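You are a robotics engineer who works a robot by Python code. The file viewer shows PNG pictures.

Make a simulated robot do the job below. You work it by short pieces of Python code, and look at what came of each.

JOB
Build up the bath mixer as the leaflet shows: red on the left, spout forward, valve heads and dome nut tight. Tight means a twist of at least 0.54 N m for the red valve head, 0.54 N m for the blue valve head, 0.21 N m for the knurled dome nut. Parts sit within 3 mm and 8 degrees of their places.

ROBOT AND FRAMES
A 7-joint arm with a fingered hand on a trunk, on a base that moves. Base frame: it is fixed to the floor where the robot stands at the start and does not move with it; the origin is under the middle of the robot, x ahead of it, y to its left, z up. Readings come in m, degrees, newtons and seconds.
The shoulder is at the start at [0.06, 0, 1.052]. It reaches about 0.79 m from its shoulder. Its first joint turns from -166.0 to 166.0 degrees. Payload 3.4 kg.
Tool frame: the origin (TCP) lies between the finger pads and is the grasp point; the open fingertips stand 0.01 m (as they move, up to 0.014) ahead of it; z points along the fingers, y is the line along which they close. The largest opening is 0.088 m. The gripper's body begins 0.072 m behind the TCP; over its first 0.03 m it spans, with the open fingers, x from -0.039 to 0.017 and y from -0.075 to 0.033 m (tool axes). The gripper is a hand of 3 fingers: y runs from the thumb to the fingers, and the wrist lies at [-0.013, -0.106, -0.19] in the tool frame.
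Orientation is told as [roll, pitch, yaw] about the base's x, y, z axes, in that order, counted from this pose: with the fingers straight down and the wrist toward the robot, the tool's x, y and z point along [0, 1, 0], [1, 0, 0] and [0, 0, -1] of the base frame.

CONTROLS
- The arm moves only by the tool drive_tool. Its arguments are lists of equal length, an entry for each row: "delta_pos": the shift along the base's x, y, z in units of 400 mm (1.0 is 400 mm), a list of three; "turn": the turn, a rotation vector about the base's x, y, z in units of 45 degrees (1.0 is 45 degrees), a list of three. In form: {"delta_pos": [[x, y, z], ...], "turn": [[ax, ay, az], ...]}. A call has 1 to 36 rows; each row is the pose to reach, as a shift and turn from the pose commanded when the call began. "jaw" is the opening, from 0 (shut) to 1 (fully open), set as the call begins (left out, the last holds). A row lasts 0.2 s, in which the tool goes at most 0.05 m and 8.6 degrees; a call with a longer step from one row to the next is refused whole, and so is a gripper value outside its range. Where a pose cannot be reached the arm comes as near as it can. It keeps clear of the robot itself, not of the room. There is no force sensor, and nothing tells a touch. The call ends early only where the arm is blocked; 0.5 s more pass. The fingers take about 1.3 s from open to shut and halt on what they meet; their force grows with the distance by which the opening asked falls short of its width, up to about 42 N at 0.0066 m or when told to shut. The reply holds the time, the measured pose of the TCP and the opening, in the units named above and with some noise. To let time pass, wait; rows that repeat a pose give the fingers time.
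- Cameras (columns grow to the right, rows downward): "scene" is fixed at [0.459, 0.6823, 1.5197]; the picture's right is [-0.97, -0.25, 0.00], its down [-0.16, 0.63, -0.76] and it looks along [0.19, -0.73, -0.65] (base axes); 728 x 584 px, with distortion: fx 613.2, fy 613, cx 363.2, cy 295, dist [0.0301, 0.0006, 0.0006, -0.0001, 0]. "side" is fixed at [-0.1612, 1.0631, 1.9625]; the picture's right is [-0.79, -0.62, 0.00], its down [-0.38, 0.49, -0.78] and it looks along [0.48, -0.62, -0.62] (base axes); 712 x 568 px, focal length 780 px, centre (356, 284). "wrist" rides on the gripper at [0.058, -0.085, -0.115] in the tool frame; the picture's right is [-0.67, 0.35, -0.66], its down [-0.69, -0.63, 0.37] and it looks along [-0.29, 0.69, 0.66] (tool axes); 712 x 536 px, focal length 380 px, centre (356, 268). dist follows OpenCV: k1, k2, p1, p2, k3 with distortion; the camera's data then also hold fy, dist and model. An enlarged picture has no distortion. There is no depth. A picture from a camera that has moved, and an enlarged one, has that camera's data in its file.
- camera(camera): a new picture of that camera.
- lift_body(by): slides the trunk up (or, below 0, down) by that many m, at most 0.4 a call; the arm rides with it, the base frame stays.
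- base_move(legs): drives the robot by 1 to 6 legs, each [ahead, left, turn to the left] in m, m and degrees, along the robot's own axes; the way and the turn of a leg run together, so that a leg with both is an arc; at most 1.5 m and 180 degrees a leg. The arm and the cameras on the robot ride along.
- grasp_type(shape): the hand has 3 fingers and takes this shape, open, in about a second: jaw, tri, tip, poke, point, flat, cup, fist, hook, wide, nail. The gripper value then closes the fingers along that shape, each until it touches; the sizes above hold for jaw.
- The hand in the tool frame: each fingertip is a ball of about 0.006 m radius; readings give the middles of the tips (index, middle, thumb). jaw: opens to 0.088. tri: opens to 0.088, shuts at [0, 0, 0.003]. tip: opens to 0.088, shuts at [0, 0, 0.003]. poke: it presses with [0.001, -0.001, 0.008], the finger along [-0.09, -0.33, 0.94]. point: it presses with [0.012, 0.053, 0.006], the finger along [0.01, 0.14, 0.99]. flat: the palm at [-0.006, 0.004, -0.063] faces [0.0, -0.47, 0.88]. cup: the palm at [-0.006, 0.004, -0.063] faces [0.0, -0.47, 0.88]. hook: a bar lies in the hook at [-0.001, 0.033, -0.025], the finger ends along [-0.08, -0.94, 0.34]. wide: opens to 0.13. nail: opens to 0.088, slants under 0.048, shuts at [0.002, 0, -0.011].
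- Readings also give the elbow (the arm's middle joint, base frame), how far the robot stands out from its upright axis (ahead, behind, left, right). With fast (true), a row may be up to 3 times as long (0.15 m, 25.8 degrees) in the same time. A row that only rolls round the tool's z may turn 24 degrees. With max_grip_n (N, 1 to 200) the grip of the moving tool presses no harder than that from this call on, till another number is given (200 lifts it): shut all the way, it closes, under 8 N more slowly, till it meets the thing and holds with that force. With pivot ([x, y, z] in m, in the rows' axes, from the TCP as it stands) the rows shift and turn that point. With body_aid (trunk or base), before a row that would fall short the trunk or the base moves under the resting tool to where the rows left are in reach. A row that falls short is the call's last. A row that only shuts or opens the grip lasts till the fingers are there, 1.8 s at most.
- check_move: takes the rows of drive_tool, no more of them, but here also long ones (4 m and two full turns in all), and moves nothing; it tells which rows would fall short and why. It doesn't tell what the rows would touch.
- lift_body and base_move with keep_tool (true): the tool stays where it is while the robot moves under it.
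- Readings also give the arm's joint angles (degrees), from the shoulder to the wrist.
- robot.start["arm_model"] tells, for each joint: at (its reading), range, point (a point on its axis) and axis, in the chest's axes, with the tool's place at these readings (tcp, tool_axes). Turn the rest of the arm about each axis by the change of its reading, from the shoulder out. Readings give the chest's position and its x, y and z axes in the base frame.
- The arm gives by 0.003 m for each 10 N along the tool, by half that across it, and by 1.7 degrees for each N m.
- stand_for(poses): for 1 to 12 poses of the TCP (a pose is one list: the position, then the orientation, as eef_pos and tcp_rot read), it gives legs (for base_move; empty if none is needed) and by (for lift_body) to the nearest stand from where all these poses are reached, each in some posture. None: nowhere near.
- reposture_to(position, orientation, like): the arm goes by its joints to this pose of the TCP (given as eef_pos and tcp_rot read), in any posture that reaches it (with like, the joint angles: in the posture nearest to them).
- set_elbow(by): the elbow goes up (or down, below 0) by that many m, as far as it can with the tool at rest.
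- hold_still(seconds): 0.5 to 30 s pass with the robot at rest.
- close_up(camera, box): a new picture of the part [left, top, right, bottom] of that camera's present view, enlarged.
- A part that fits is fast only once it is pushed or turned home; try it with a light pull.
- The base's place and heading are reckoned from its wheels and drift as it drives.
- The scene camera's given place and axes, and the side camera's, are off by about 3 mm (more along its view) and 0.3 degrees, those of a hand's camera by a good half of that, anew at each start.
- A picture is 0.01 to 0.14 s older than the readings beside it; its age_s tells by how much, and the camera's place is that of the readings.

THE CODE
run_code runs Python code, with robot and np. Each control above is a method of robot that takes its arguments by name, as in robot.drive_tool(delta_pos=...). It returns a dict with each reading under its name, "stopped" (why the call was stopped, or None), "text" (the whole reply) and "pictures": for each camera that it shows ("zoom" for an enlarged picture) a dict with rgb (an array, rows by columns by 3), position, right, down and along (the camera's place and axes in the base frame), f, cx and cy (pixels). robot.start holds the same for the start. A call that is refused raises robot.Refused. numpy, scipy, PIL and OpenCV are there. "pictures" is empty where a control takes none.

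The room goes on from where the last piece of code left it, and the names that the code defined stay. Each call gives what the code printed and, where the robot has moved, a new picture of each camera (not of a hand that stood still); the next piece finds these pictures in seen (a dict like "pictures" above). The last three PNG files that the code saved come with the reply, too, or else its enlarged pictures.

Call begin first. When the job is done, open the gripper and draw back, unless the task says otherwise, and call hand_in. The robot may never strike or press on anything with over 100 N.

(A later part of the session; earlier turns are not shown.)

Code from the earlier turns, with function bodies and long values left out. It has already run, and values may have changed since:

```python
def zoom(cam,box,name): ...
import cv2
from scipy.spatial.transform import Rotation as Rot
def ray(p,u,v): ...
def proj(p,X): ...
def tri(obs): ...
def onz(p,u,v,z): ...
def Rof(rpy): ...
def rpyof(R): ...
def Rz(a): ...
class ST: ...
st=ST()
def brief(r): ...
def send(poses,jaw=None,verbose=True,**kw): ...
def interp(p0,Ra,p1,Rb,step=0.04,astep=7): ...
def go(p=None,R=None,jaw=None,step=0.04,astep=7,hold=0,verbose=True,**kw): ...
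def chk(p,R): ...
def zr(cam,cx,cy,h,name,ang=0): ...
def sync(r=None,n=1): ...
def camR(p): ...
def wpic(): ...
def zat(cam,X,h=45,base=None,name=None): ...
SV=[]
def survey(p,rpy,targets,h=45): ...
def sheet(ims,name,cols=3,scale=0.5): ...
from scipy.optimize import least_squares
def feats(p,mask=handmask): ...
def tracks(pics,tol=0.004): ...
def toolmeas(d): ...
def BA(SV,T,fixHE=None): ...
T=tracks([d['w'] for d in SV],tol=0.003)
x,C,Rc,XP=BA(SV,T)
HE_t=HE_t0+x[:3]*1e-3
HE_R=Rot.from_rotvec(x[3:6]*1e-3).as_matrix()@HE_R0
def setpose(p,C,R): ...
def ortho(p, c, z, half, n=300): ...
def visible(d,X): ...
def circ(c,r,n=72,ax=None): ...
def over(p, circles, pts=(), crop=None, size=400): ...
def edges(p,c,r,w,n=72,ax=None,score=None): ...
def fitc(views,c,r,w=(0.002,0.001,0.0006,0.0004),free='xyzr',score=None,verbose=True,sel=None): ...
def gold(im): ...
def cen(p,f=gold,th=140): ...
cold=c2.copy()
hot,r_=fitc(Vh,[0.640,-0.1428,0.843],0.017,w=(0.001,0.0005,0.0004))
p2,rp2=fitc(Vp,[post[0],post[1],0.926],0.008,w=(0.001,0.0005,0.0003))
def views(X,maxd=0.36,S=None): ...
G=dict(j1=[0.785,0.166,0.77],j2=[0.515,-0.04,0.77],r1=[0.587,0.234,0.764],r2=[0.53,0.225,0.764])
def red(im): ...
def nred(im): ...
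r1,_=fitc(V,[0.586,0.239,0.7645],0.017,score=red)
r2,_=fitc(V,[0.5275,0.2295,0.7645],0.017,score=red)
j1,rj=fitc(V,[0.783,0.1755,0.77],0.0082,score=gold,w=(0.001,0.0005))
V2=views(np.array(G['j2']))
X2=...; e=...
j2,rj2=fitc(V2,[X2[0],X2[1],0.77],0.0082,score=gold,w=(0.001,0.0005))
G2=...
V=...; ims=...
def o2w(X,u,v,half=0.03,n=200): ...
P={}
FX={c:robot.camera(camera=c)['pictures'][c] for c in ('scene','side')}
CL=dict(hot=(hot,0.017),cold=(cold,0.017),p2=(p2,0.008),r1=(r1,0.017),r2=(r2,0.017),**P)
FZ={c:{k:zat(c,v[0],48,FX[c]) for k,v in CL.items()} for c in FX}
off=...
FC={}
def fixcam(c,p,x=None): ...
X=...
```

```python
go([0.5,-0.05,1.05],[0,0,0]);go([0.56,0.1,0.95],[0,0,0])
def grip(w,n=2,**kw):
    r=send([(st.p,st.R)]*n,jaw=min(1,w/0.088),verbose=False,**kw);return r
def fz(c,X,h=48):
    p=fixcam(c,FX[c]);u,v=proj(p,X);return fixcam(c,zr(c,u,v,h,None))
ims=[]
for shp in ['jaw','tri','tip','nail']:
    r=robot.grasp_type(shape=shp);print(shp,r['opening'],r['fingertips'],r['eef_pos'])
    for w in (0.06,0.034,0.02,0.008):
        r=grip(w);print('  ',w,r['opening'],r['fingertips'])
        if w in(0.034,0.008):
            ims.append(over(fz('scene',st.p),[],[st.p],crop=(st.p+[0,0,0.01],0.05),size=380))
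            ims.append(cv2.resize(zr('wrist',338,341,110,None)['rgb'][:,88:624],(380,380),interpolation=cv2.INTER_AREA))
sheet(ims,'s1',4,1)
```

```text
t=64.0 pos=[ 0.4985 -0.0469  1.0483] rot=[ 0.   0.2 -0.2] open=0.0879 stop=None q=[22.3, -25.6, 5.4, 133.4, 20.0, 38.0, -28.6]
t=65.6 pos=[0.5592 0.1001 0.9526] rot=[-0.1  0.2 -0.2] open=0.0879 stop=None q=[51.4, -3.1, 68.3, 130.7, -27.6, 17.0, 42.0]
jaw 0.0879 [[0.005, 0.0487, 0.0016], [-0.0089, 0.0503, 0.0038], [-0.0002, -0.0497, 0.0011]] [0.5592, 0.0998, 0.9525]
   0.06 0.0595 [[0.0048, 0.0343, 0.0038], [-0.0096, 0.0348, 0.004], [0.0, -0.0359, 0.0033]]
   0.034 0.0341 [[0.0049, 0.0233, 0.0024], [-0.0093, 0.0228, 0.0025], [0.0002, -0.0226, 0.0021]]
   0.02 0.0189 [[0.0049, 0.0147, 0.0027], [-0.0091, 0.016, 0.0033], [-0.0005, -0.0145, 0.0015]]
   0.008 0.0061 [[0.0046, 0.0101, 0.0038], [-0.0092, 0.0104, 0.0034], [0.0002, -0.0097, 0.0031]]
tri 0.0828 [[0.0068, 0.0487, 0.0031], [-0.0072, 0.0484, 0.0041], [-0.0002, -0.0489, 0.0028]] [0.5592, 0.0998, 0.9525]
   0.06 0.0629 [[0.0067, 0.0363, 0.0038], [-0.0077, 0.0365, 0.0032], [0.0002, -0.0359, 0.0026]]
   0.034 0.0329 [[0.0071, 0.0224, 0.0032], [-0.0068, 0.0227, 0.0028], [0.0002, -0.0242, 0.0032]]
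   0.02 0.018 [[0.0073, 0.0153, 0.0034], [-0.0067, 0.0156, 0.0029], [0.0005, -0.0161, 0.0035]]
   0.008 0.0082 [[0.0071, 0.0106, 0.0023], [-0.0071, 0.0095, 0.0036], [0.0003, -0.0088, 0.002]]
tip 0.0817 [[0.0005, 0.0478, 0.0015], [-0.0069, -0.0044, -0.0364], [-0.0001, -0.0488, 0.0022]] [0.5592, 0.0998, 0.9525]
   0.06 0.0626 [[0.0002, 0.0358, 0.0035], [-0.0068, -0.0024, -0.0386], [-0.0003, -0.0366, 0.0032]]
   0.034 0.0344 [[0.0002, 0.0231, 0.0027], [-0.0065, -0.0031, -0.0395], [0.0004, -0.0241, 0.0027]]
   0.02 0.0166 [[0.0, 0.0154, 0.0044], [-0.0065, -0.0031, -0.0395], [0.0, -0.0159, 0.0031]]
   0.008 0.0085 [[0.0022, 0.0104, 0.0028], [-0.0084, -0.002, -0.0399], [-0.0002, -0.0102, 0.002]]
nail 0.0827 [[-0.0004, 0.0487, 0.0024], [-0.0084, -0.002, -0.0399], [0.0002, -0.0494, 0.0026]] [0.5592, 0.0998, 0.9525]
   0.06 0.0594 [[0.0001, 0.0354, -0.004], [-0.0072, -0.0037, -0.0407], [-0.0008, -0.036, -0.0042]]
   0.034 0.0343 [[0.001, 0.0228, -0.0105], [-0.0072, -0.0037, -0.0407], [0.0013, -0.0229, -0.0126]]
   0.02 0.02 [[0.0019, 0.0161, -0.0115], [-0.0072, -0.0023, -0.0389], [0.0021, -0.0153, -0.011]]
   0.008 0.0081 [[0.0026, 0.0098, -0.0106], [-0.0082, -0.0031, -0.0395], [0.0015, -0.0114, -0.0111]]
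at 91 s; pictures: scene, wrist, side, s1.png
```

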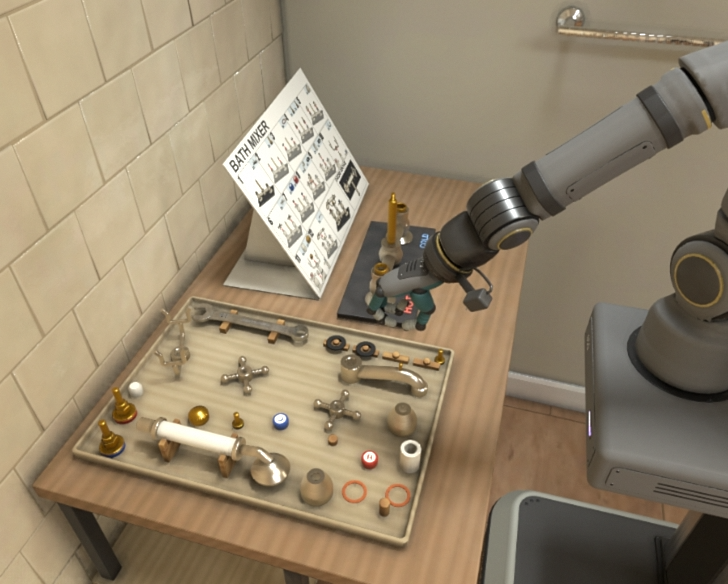

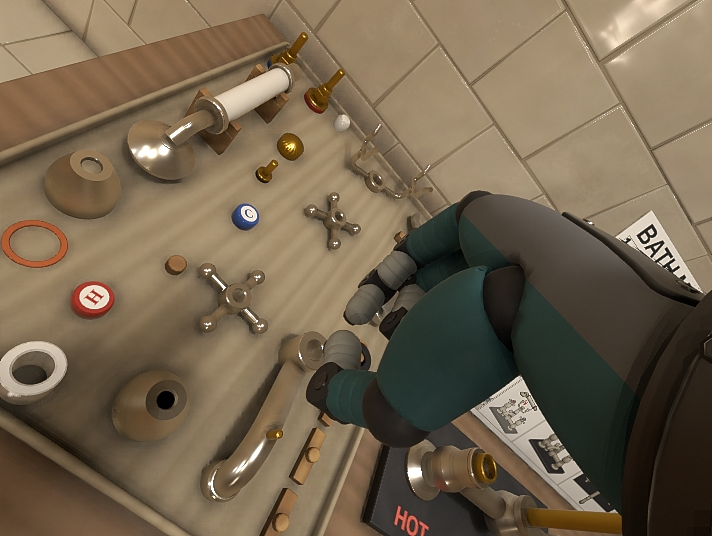

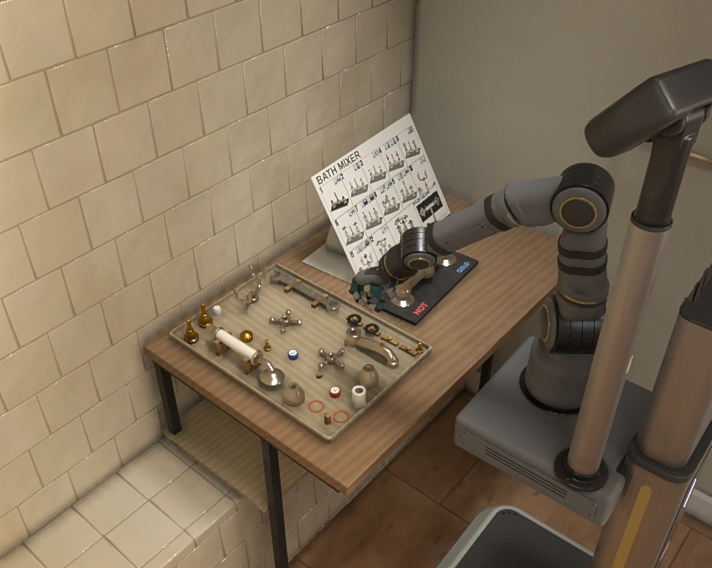

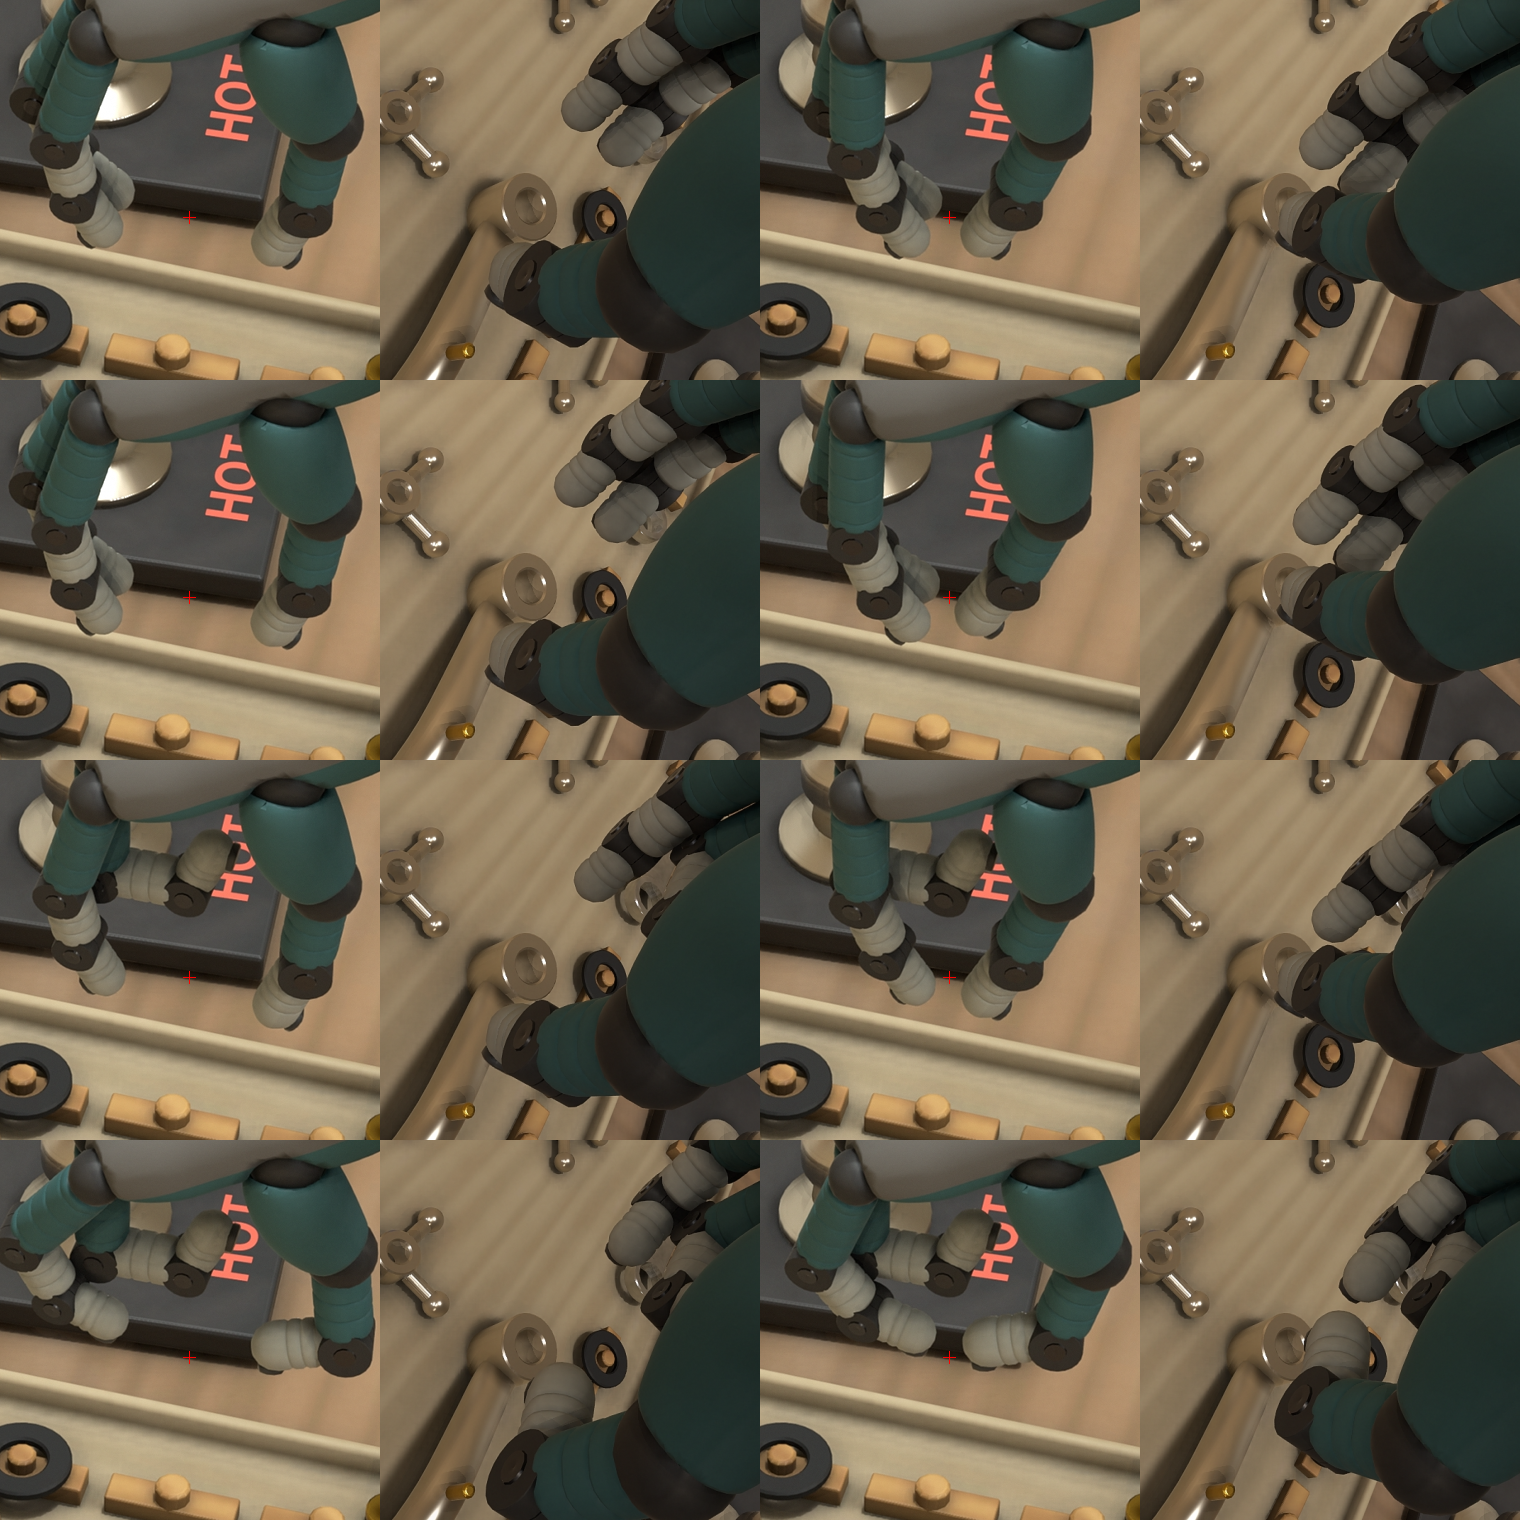

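```python
MAPX=[];MAPD=[]
def addmap(SVx,T,XP,Ws):
    F=[feats(d['w']) for d in SVx]
    for t,X in zip(T,XP):
        if max(np.linalg.norm(proj(Ws[i],X)-[u,v]) for i,u,v in t)>0.8: continue
        dirs=[ray(Ws[i],u,v)[1] for i,u,v in t]
        if min(a@b for a in dirs for b in dirs)>np.cos(np.radians(9)): continue
        for i,u,v in t:
            k=np.argmin(np.abs(F[i][0]-[u,v]).sum(1));MAPX.append(X);MAPD.append(F[i][1][k])
addmap(SV,T,XP,[d['W'] for d in SV])
MX=np.array(MAPX);MD=np.array(MAPD);keep=(MX[:,1]<-0.075)|(MX[:,0]>1.0);MX=MX[keep];MD=MD[keep];print(len(MX))
WB=[np.eye(3),np.zeros(3)]
def loc(verbose=True,sp=0.45,sr=1.2,gate=5,usemap=True):
    r=st.last;w=wpic()
    pm,Rm=toolmeas(dict(w=w,eef=np.array(r['eef_pos']),rot=np.array(r['tcp_rot'])))
    st.raw=(pm,Rm)
    pm=WB[0]@pm+WB[1];Rm=WB[0]@Rm
    def cam(x):
        R=Rot.from_rotvec(x[3:]*1e-3).as_matrix()@Rm;p=pm+x[:3]*1e-3
        return setpose(w,p+R@HE_t,R@HE_R),p,R
    x=np.zeros(6);n=0
    if usemap:
        k,d=feats(w);W=cam(x)[0];uv=proj(W,MX);ok=np.where(((MX-W['position'])@W['along']>0.05)&(uv[:,0]>0)&(uv[:,0]<712)&(uv[:,1]>0)&(uv[:,1]<536))[0]
        if len(ok)>10 and d is not None:
            M=[(m.queryIdx,ok[m.trainIdx]) for m in cv2.BFMatcher().match(d,MD[ok]) if m.distance<260 and np.linalg.norm(k[m.queryIdx]-uv[ok[m.trainIdx]])<gate]
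            n=len(M)
            if n>=8:
                a=k[[m[0] for m in M]];X=MX[[m[1] for m in M]]
                for sc_ in (3,1,0.5):
                    def f(x):
                        e=((proj(cam(x)[0],X)-a)/sc_).ravel();return np.r_[np.sign(e)*np.sqrt(2*np.log1p(e*e/2)),x[:3]/sp,x[3:]/sr]
                    x=least_squares(f,x).x
    W,p,R=cam(x);st.W=W;st.mp=p;st.mR=R
    if verbose: print('loc n',n,'corr',np.round(x[:3],1),'p',np.round(p*1000,1),'rpy',np.round(rpyof(R),2),'err',np.round((p-st.p)*1000,1))
    return p,R
def fix(**k): st.p,st.R=loc(**k)
def servo(p,R=None,n=3,tol=0.0004,verbose=True,**kw):
    p=np.array(p,float);R=st.R if R is None else (Rof(R) if np.ndim(R)==1 else R)
    for i in range(n):
        r=go(p,R,hold=1,verbose=False,**kw)
        if r['stopped']: raise RuntimeError('stopped')
        fix(verbose=False)
        e=np.linalg.norm(st.p-p);a=Rot.from_matrix(st.R@R.T).magnitude()*57.3
        if e<tol and a<0.25:break
    if verbose: print('servo',i,np.round(st.p*1000,1),np.round(rpyof(st.R),2),'open',r['opening'],'q',r['joint angles'])
def wz(X,h=60):
    u,v=proj(st.W,X);return setpose(zr('wrist',u,v,h,None),st.W['position'],camR(st.W))
def look(X,circles=(),pts=(),half=0.03,name='look',size=500,h=None):
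    X=np.array(X,float)
    h=h or max(45,half*380/((X-st.W['position'])@st.W['along'])*1.05)
    st.V=[wz(X,h),fz('scene',X,max(48,half*620)),fz('side',X,48)]
    if name: sheet([over(p,circles,pts,crop=(X,half),size=size) for p in st.V],name,3,1)
    return st.V
def shape(s):
    r=robot.grasp_type(shape=s);st.last=r;return r
shape('tri');grip(0.03)
J1=np.array([0.7833,0.1751,0.792]);J2=np.array([0.5119,-0.0282,0.792])
go([0.78,0.175,0.88],[0,0,0]);servo([J1[0]-0.0014,J1[1],0.815],[0,0,0])
look(J1,[(J1,0.003),(J1-[0,0,0.022],0.0083)],half=0.04)
```

```text
2096
t=96.5 pos=[0.7784 0.1774 0.8802] rot=[0.  0.1 0. ] open=0.0273 stop=None q=[6.3, 61.9, 46.5, 64.6, -75.3, 43.7, 56.4]
servo 2 [783.2 174.6 814.4] [ 0.02 -0.27  0.1 ] open 0.0273 q [4.2, 68.8, 42.1, 62.6, -81.0, 38.1, 61.7]
at 99 s; pictures: scene, wrist, side, look.png
```

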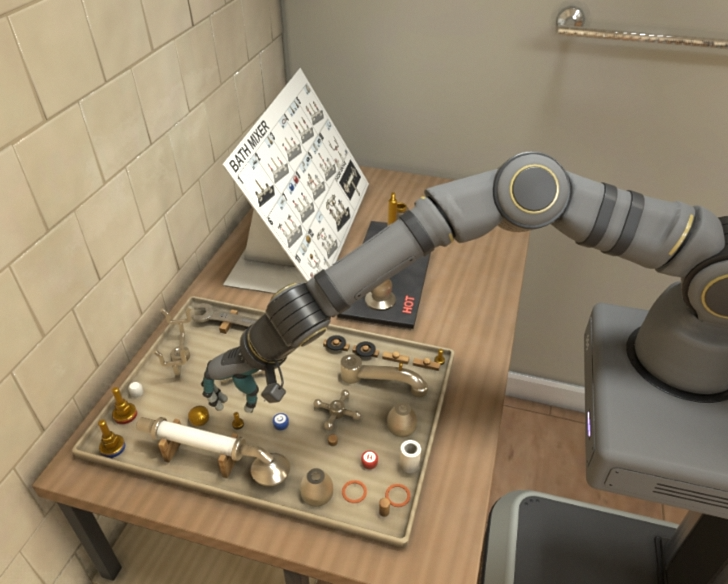

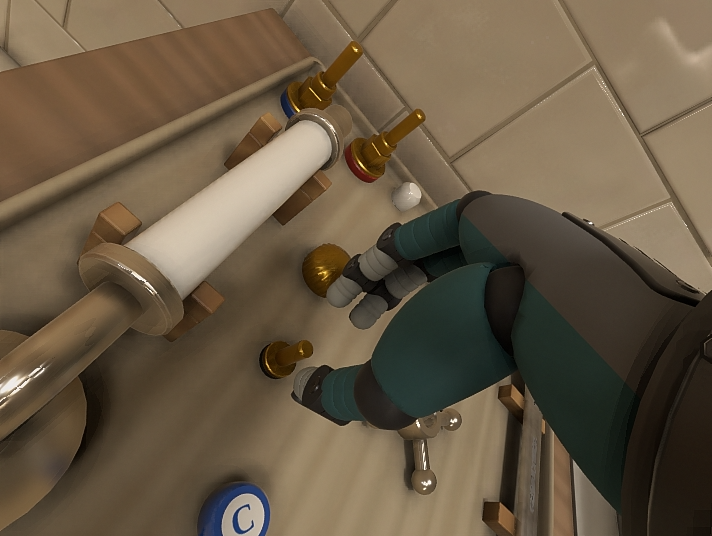

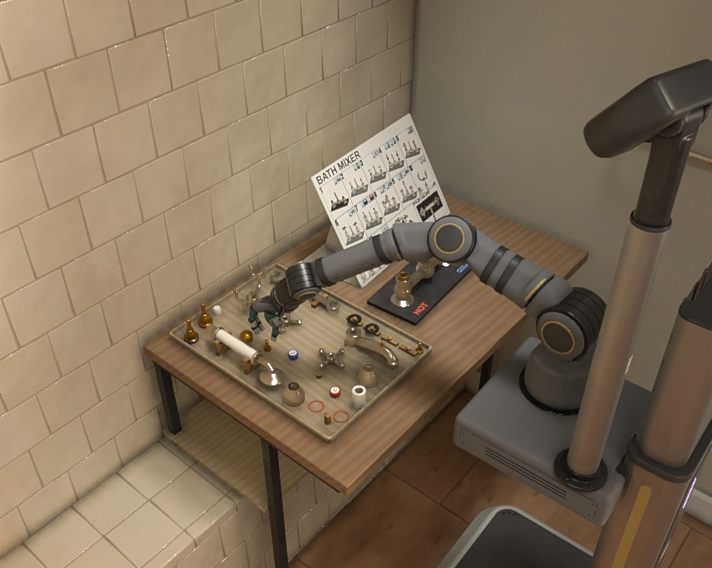

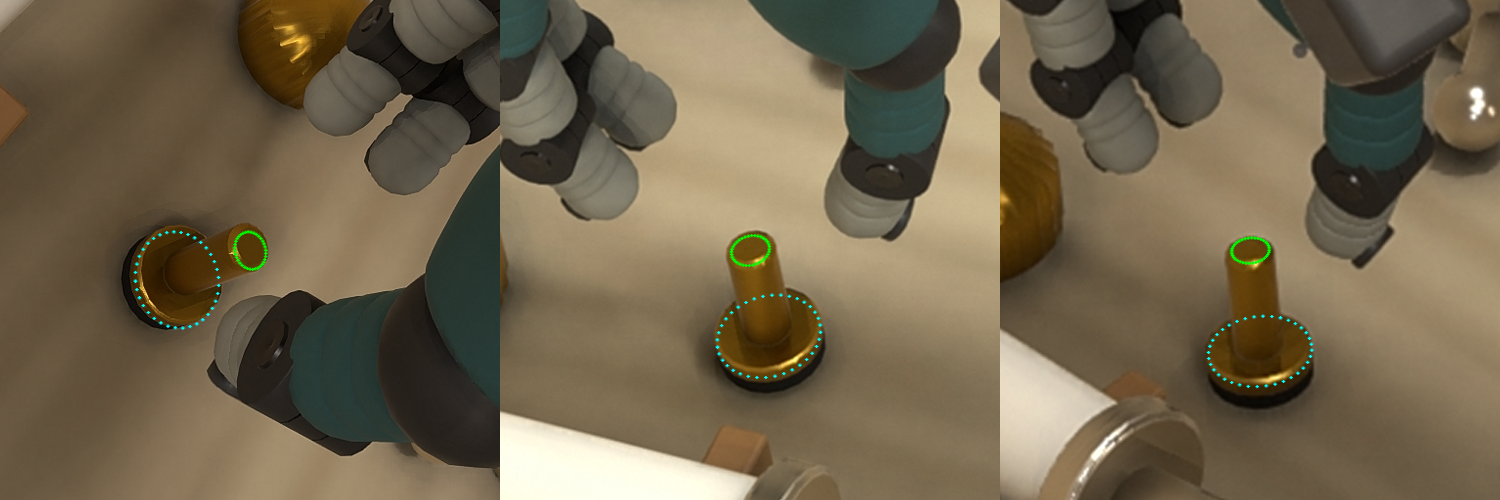

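```python
print(st.last['elbow'])
r=robot.set_elbow(by=0.1);st.last=r;print(r['elbow'],r['joint angles'],r['stopped']);fix()
go([J1[0]-0.0014,J1[1],0.789],[0,0,0],step=0.01,hold=1);loc()
r=grip(0.0,n=3,max_grip_n=6);print(r['opening'],r['fingertips']);r=robot.hold_still(seconds=0.7);st.last=r;print(r['opening'],r['fingertips']);loc()
look(J1,[(J1,0.003),(J1-[0,0,0.022],0.0083)],half=0.04)
```

```text
[0.4301, 0.0041, 1.1217]
[0.4219, 0.0546, 1.1458] [-11.5, 61.6, 11.6, 62.6, -46.0, 25.8, 50.4] None
loc n 3 corr [0. 0. 0.] p [783.4 174.9 814.7] rpy [ 0.15 -0.33  0.1 ] err [0.2 0.3 0.3]
t=100.9 pos=[0.782  0.1767 0.7895] rot=[0.  0.1 0.1] open=0.0273 stop=None q=[-12.5, 65.4, 10.4, 60.4, -46.5, 24.6, 51.5]
loc n 1 corr [0. 0. 0.] p [781.8 176.6 788.8] rpy [-0.07  0.21  0.08] err [-0.1  1.5 -0.2]
0.0 [[0.0075, 0.001, 0.0032], [-0.0073, 0.0062, 0.003], [0.0013, -0.0073, 0.0019]]
0.0 [[0.0063, 0.001, 0.0032], [-0.0073, 0.0062, 0.003], [0.0013, -0.0073, 0.0019]]
loc n 0 corr [0. 0. 0.] p [781.8 176.6 788.7] rpy [-0.07  0.21  0.07] err [-0.1  1.5 -0.3]
at 103 s; pictures: scene, wrist, side, look.png
```

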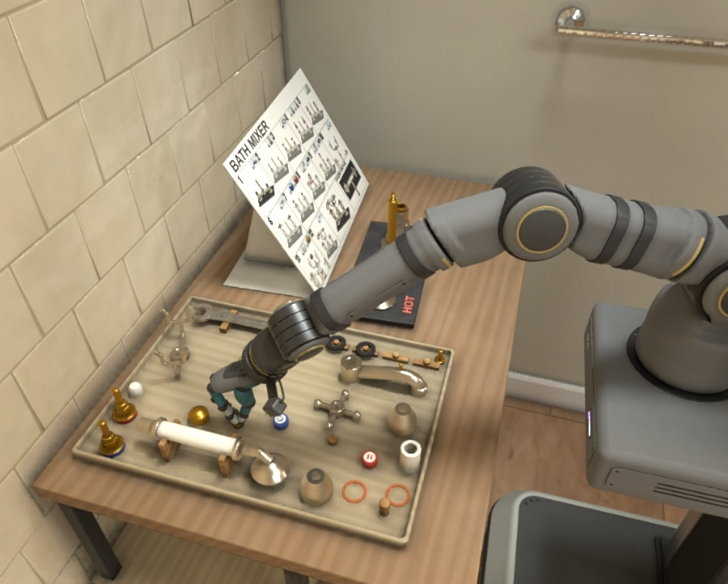

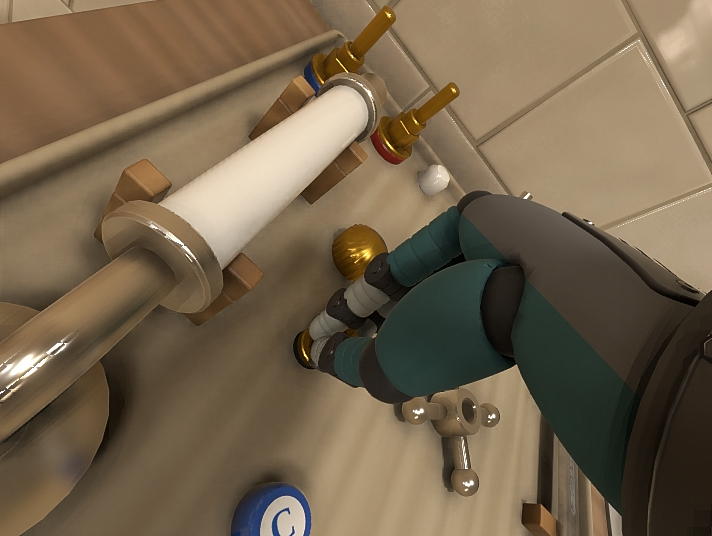

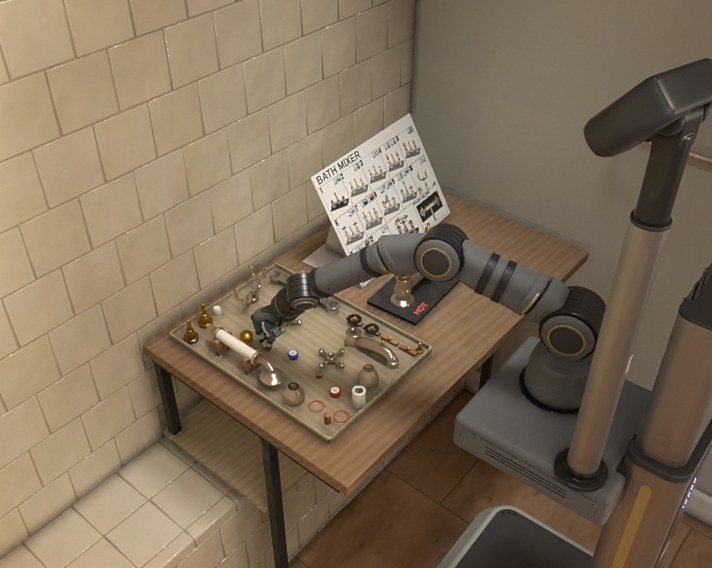

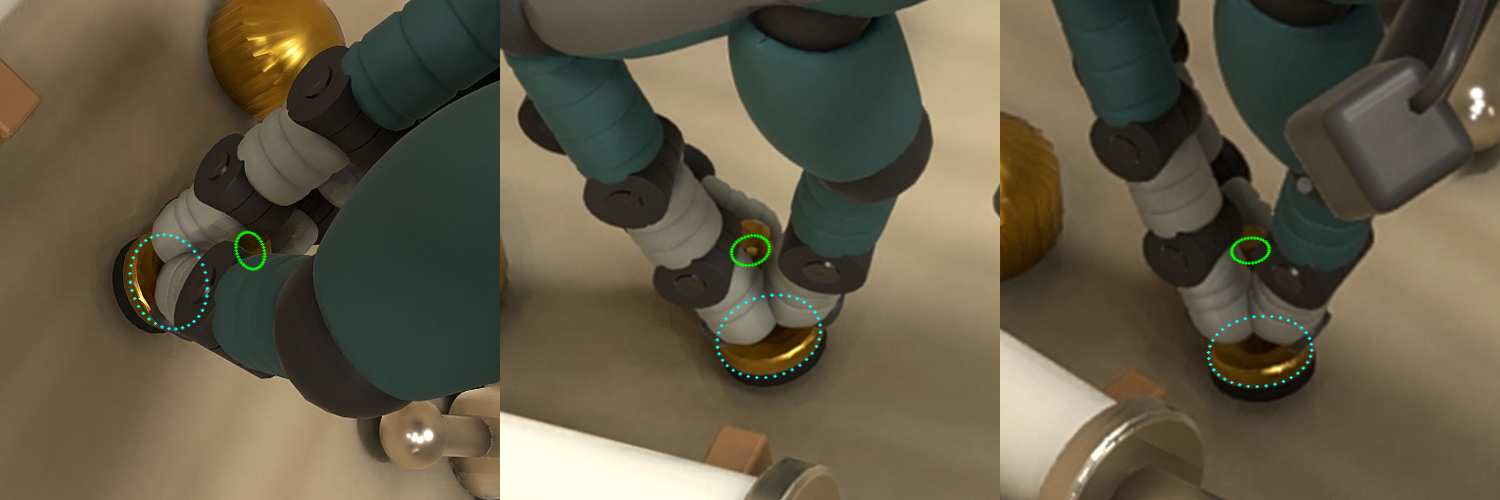

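```python
r=grip(0.022,n=3);fix()
V=look(J1,name=None)
J1n,rr=fitc(V,J1,0.0028,w=(0.001,0.0006,0.0004),free='xy')
print(fitc(V[1:],J1-[0,0,0.0275],0.008,w=(0.001,0.0006,0.0004),free='xy'))
look(J1,[(J1n,0.0028),(J1n-[0,0,0.022],0.0083),(J1n-[0,0,0.002],0.004)],half=0.025);print(r['fingertips'])
```

```text
loc n 0 corr [0. 0. 0.] p [781.8 176.6 788.8] rpy [-0.07  0.21  0.07] err [-0.1  1.5 -0.2]
fit [784.38 175.19 792.     2.8 ] n 197 med 0.168
fit [784.55 174.16 764.5    8.  ] n 140 med 0.091
(array([0.7845, 0.1742, 0.7645]), np.float64(0.008))
[[0.0064, 0.0164, 0.0032], [-0.007, 0.017, 0.0036], [-0.0001, -0.0183, 0.0036]]
at 105 s; pictures: scene, wrist, side, look.png
```

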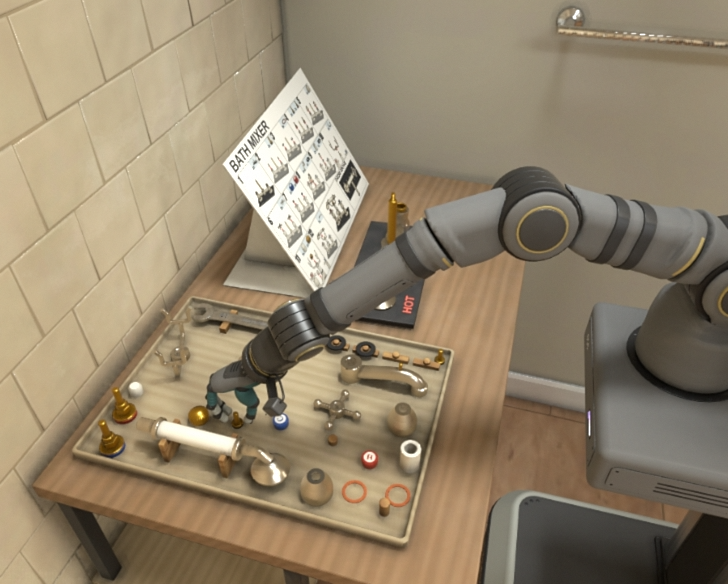

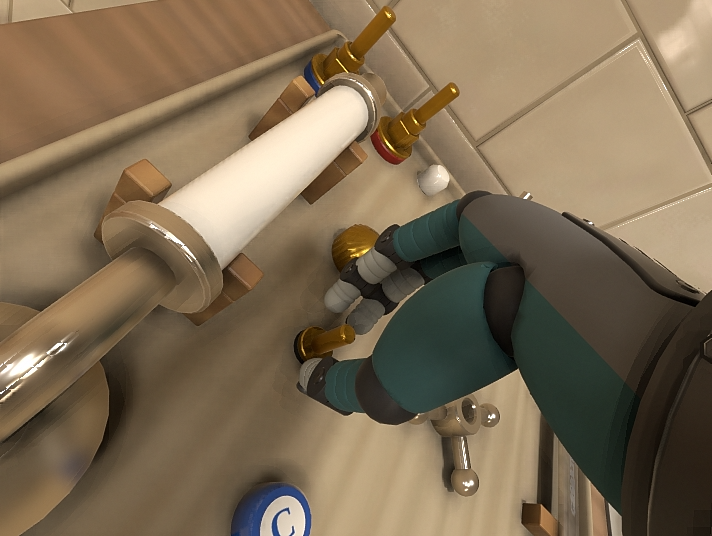

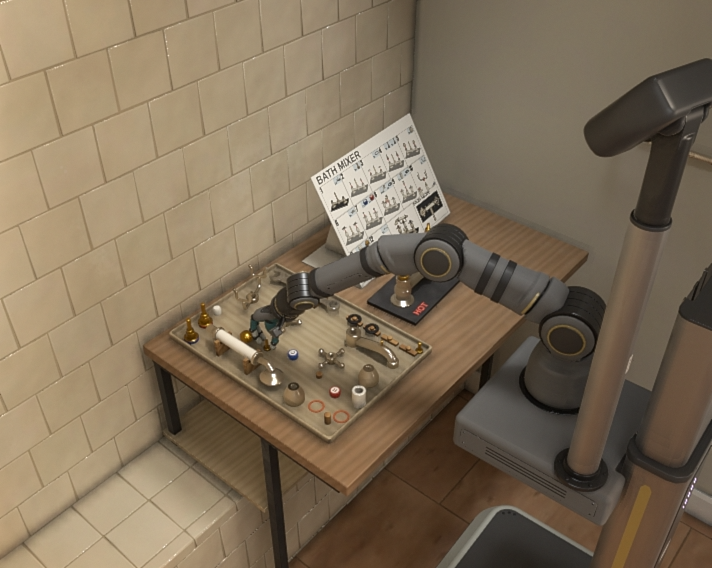

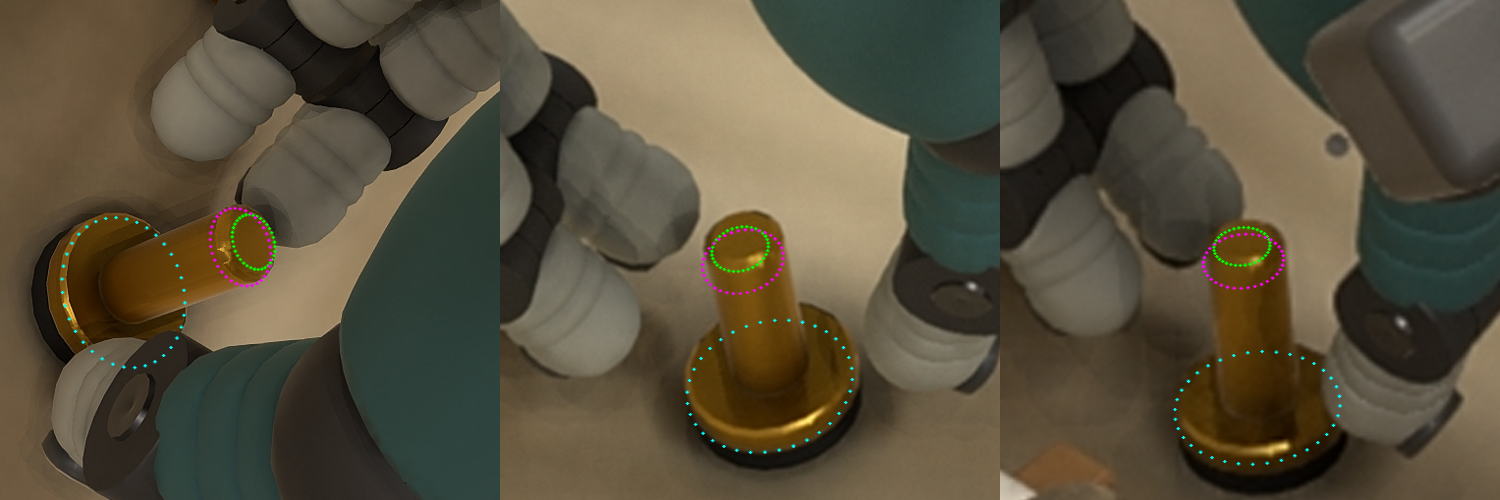

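```python
def tips(): return [st.mp+st.mR@np.array(t) for t in st.last['fingertips']]
def balls(p,r=0.006): return [(X,r,X-p['position']) for X in tips()]
X=J1-[0,0,0.003]
V=look(X,name=None,half=0.03)
sheet([over(p,balls(p),crop=(X,0.028),size=500) for p in V],'look',3,1)
```

```text
at 105 s; pictures: look.png
```

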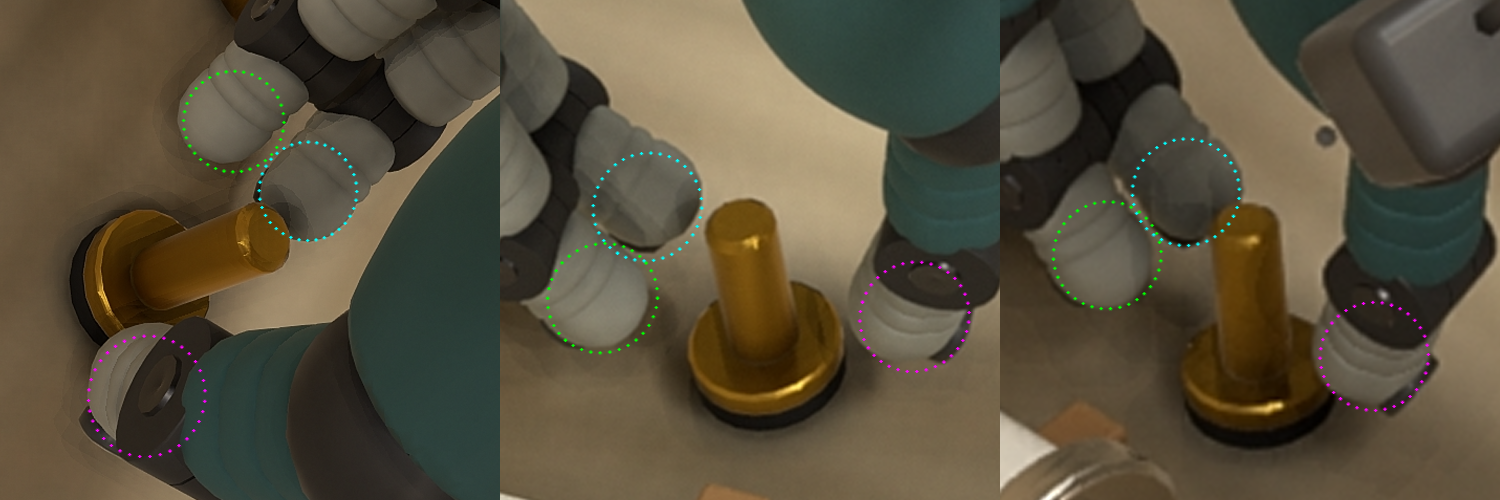

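```python
go(st.p+[0,0,0.04],hold=0,verbose=False);shape('tip');grip(0.024)
J1=np.array([0.7845,0.1746,0.792])
go([J1[0],J1[1],0.80],[0,0,0],step=0.015,verbose=False)
servo([J1[0],J1[1],0.789],[0,0,0],step=0.01,tol=0.0006)
X=J1-[0,0,0.003];V=look(X,name=None,half=0.03)
sheet([over(p,balls(p)+[(J1,0.0028),(J1-[0,0,0.0205],0.008)],crop=(X,0.028),size=500) for p in V],'look',3,1);print(st.last['fingertips'])
```

```text
servo 2 [785.1 175.1 788.5] [0.26 0.31 0.07] open 0.0248 q [-12.3, 66.0, 10.5, 59.4, -45.2, 24.7, 50.1]
[[0.0005, 0.0176, 0.0044], [-0.0072, -0.0031, -0.0403], [0.0003, -0.0184, 0.0024]]
at 112 s; pictures: scene, wrist, side, look.png
```

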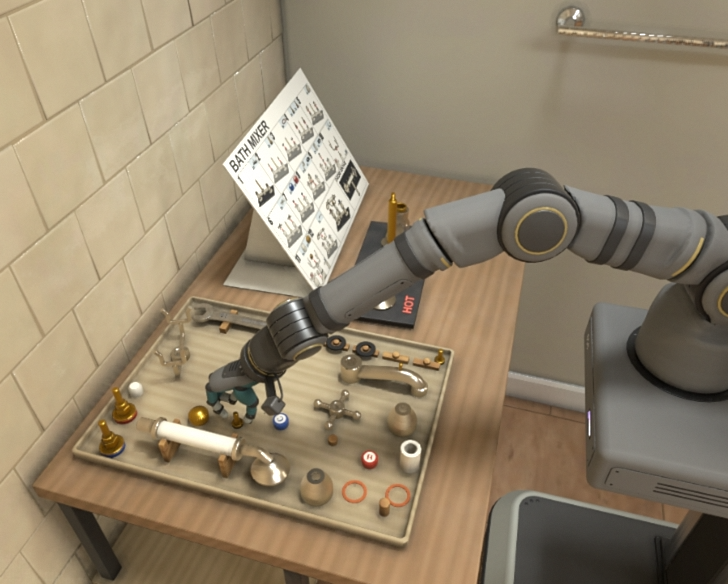

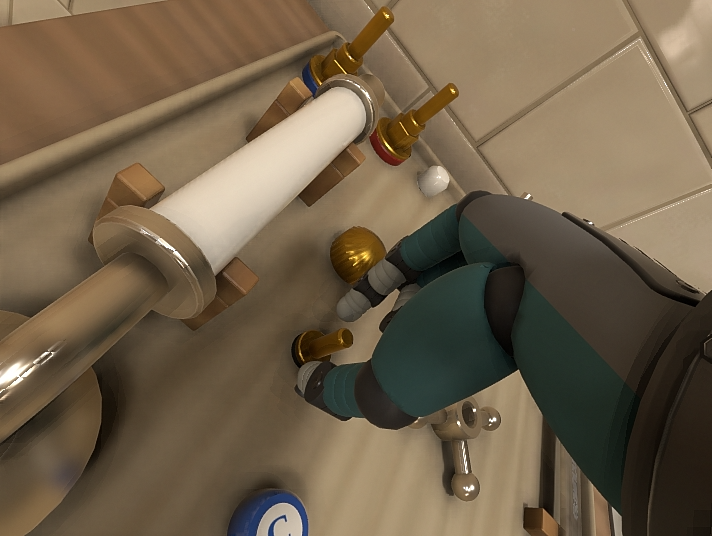

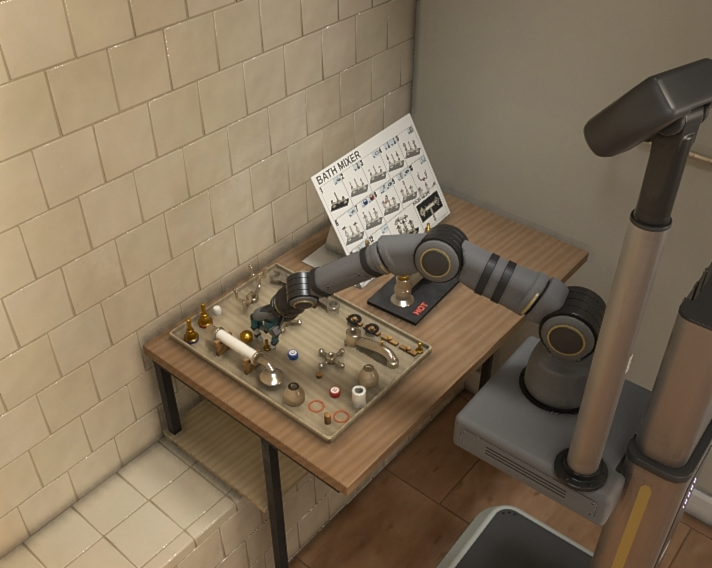

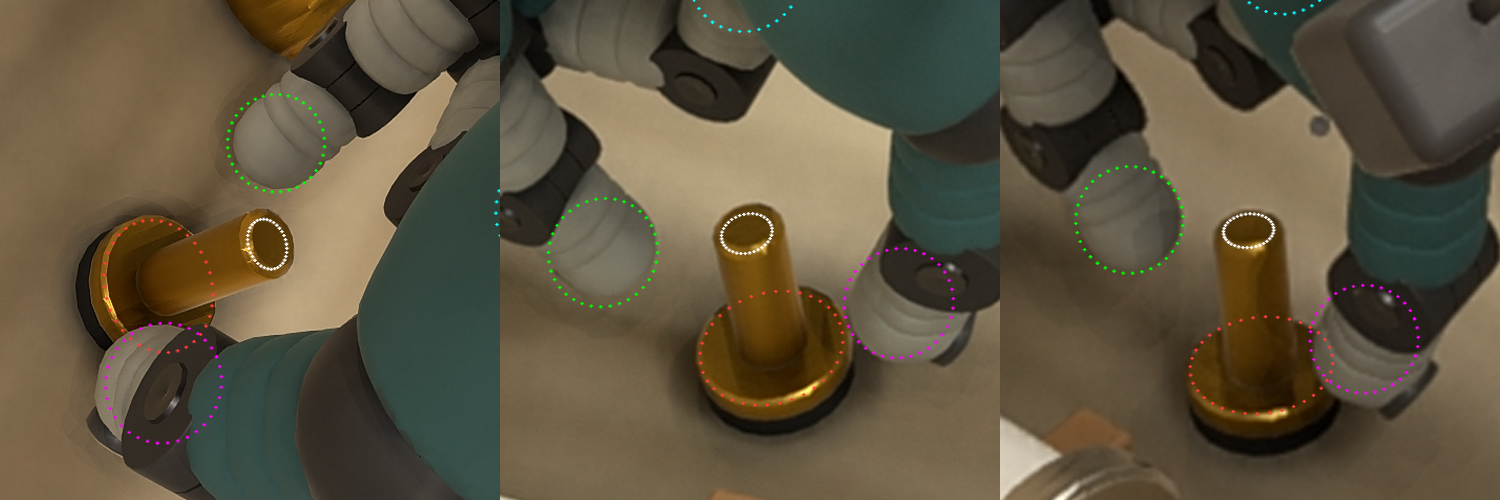

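```python
go(st.p+[-0.0005,-0.0009,0],hold=1,verbose=False)
r=grip(0.0,n=3,max_grip_n=5);print(r['opening'],r['fingertips'])
go(st.p+[0,0,0.02],step=0.005,hold=1);loc();print(st.last['fingertips'])
X=st.mp-[0,0,0.012];Jt=st.mp+[0,0,0.0032]
look(X,[(Jt,0.0028),(Jt-[0,0,0.0205],0.0083),(Jt-[0,0,0.0275],0.008)],half=0.028)
```

```text
0.0029 [[0.0006, 0.0038, 0.0045], [-0.007, -0.0034, -0.0445], [0.0002, -0.0122, 0.0015]]
t=115.5 pos=[0.783  0.1746 0.8086] rot=[0.3 0.3 0. ] open=0.0029 stop=None q=[-11.6, 63.1, 11.5, 61.0, -44.3, 26.1, 48.8]
loc n 0 corr [0. 0. 0.] p [782.9 175.  807.9] rpy [0.26 0.33 0.03] err [-1.7  0.9 -0.6]
[[0.0006, 0.0038, 0.0045], [-0.0074, -0.0031, -0.0467], [0.0002, -0.0122, 0.0015]]
at 116 s; pictures: scene, wrist, side, look.png
```

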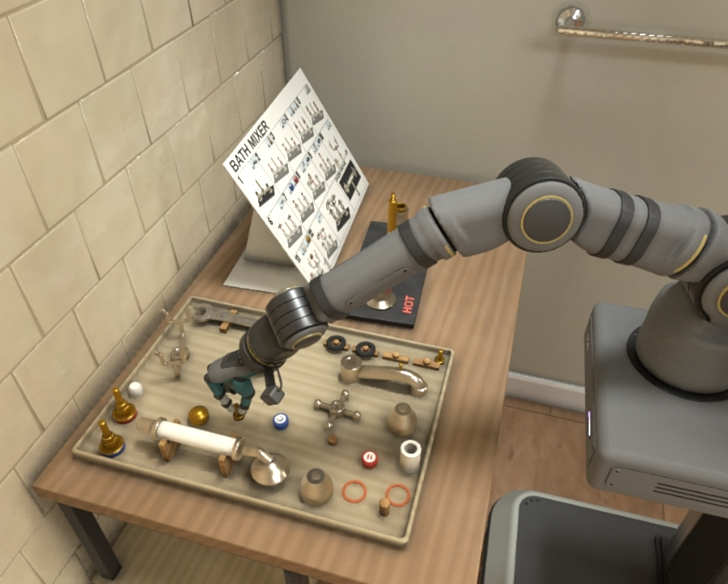

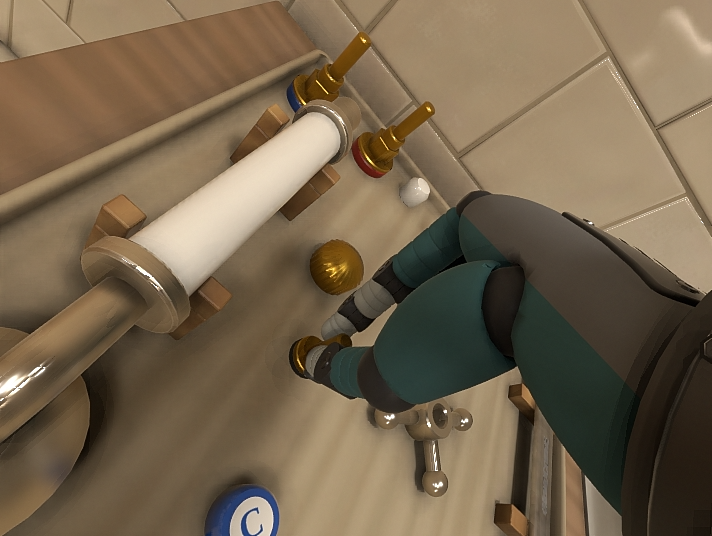

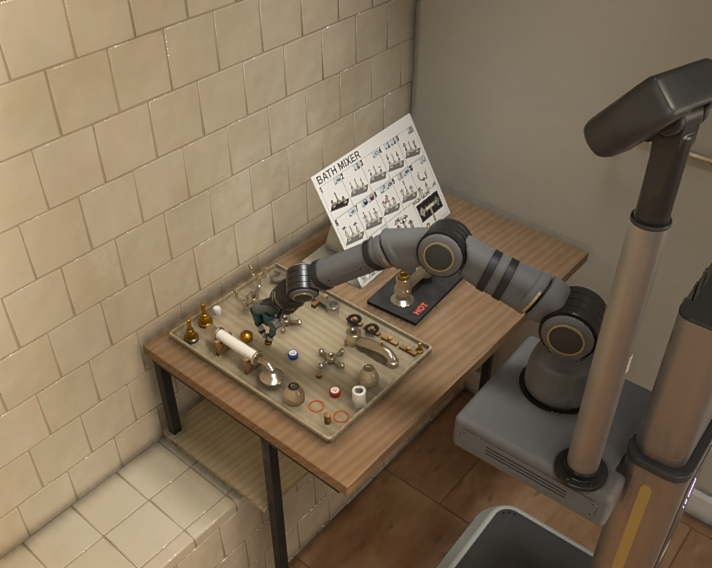

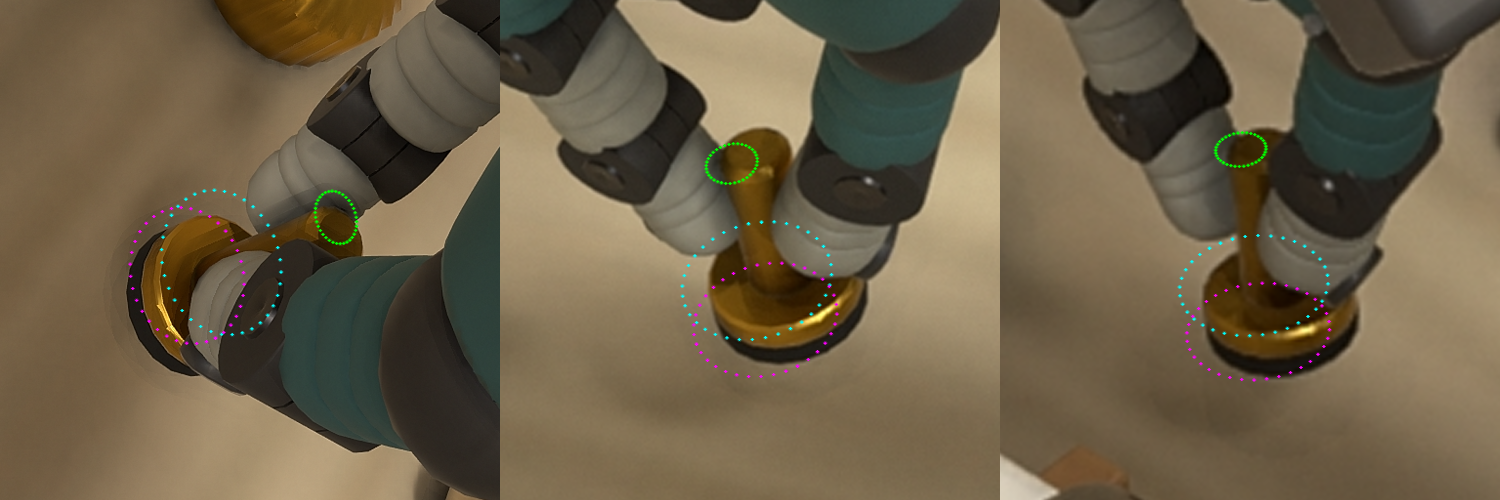

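```python
def near(p,P,c,th=-0.05):
    d=(p['position']-c)[:2];d=d/np.linalg.norm(d);q=(P-c)[:,:2];return q@d/np.linalg.norm(q,axis=1)>th
def far(p,P,c): return ~near(p,P,c,0.05)
HOT=np.array([0.6404,-0.1429,0.8512]);COLD=np.array([0.6478,-0.3428,0.8512]);POST=np.array([0.6441,-0.24285,0.9406])
go([0.76,0.16,0.92],[0,0,0],step=0.03,verbose=False)
go([HOT[0]+0.004,HOT[1],0.92],step=0.03,verbose=False)
servo([HOT[0]+0.0035,HOT[1],0.884],[0,0,0],step=0.015);loc()
g=st.mp+[-0.0035,0,-0.0235]
V=look(g,name=None,half=0.028)
b,_=fitc(V,g,0.008,w=(0.0025,0.0015,0.0008,0.0004),free='xyz',sel=near)
look(g,[(b,0.008),(b+[0,0,0.007],0.0083),(b+[0,0,0.0275],0.0028),(HOT,0.0108),(hot,0.017)],half=0.028);print(st.last['elbow'],st.last['fingertips'],b-st.mp)
```

```text
servo 2 [ 643.9 -143.   884.4] [0.19 0.01 0.13] open 0.0019 q [58.2, 33.5, 41.1, 108.2, -20.1, 12.2, -10.4]
loc n 122 corr [0.6 0.2 0.8] p [ 643.9 -142.9  884.5] rpy [0.17 0.02 0.11] err [0.  0.  0.1]
fit [ 640.47 -144.93  861.85    8.  ] n 107 med 0.123
[0.2843, -0.1264, 1.2605] [[0.0009, 0.0054, 0.0048], [-0.0074, -0.0031, -0.0467], [0.0001, -0.0109, 0.0022]] [-0.0034 -0.002  -0.0226]
at 123 s; pictures: scene, wrist, side, look.png
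```

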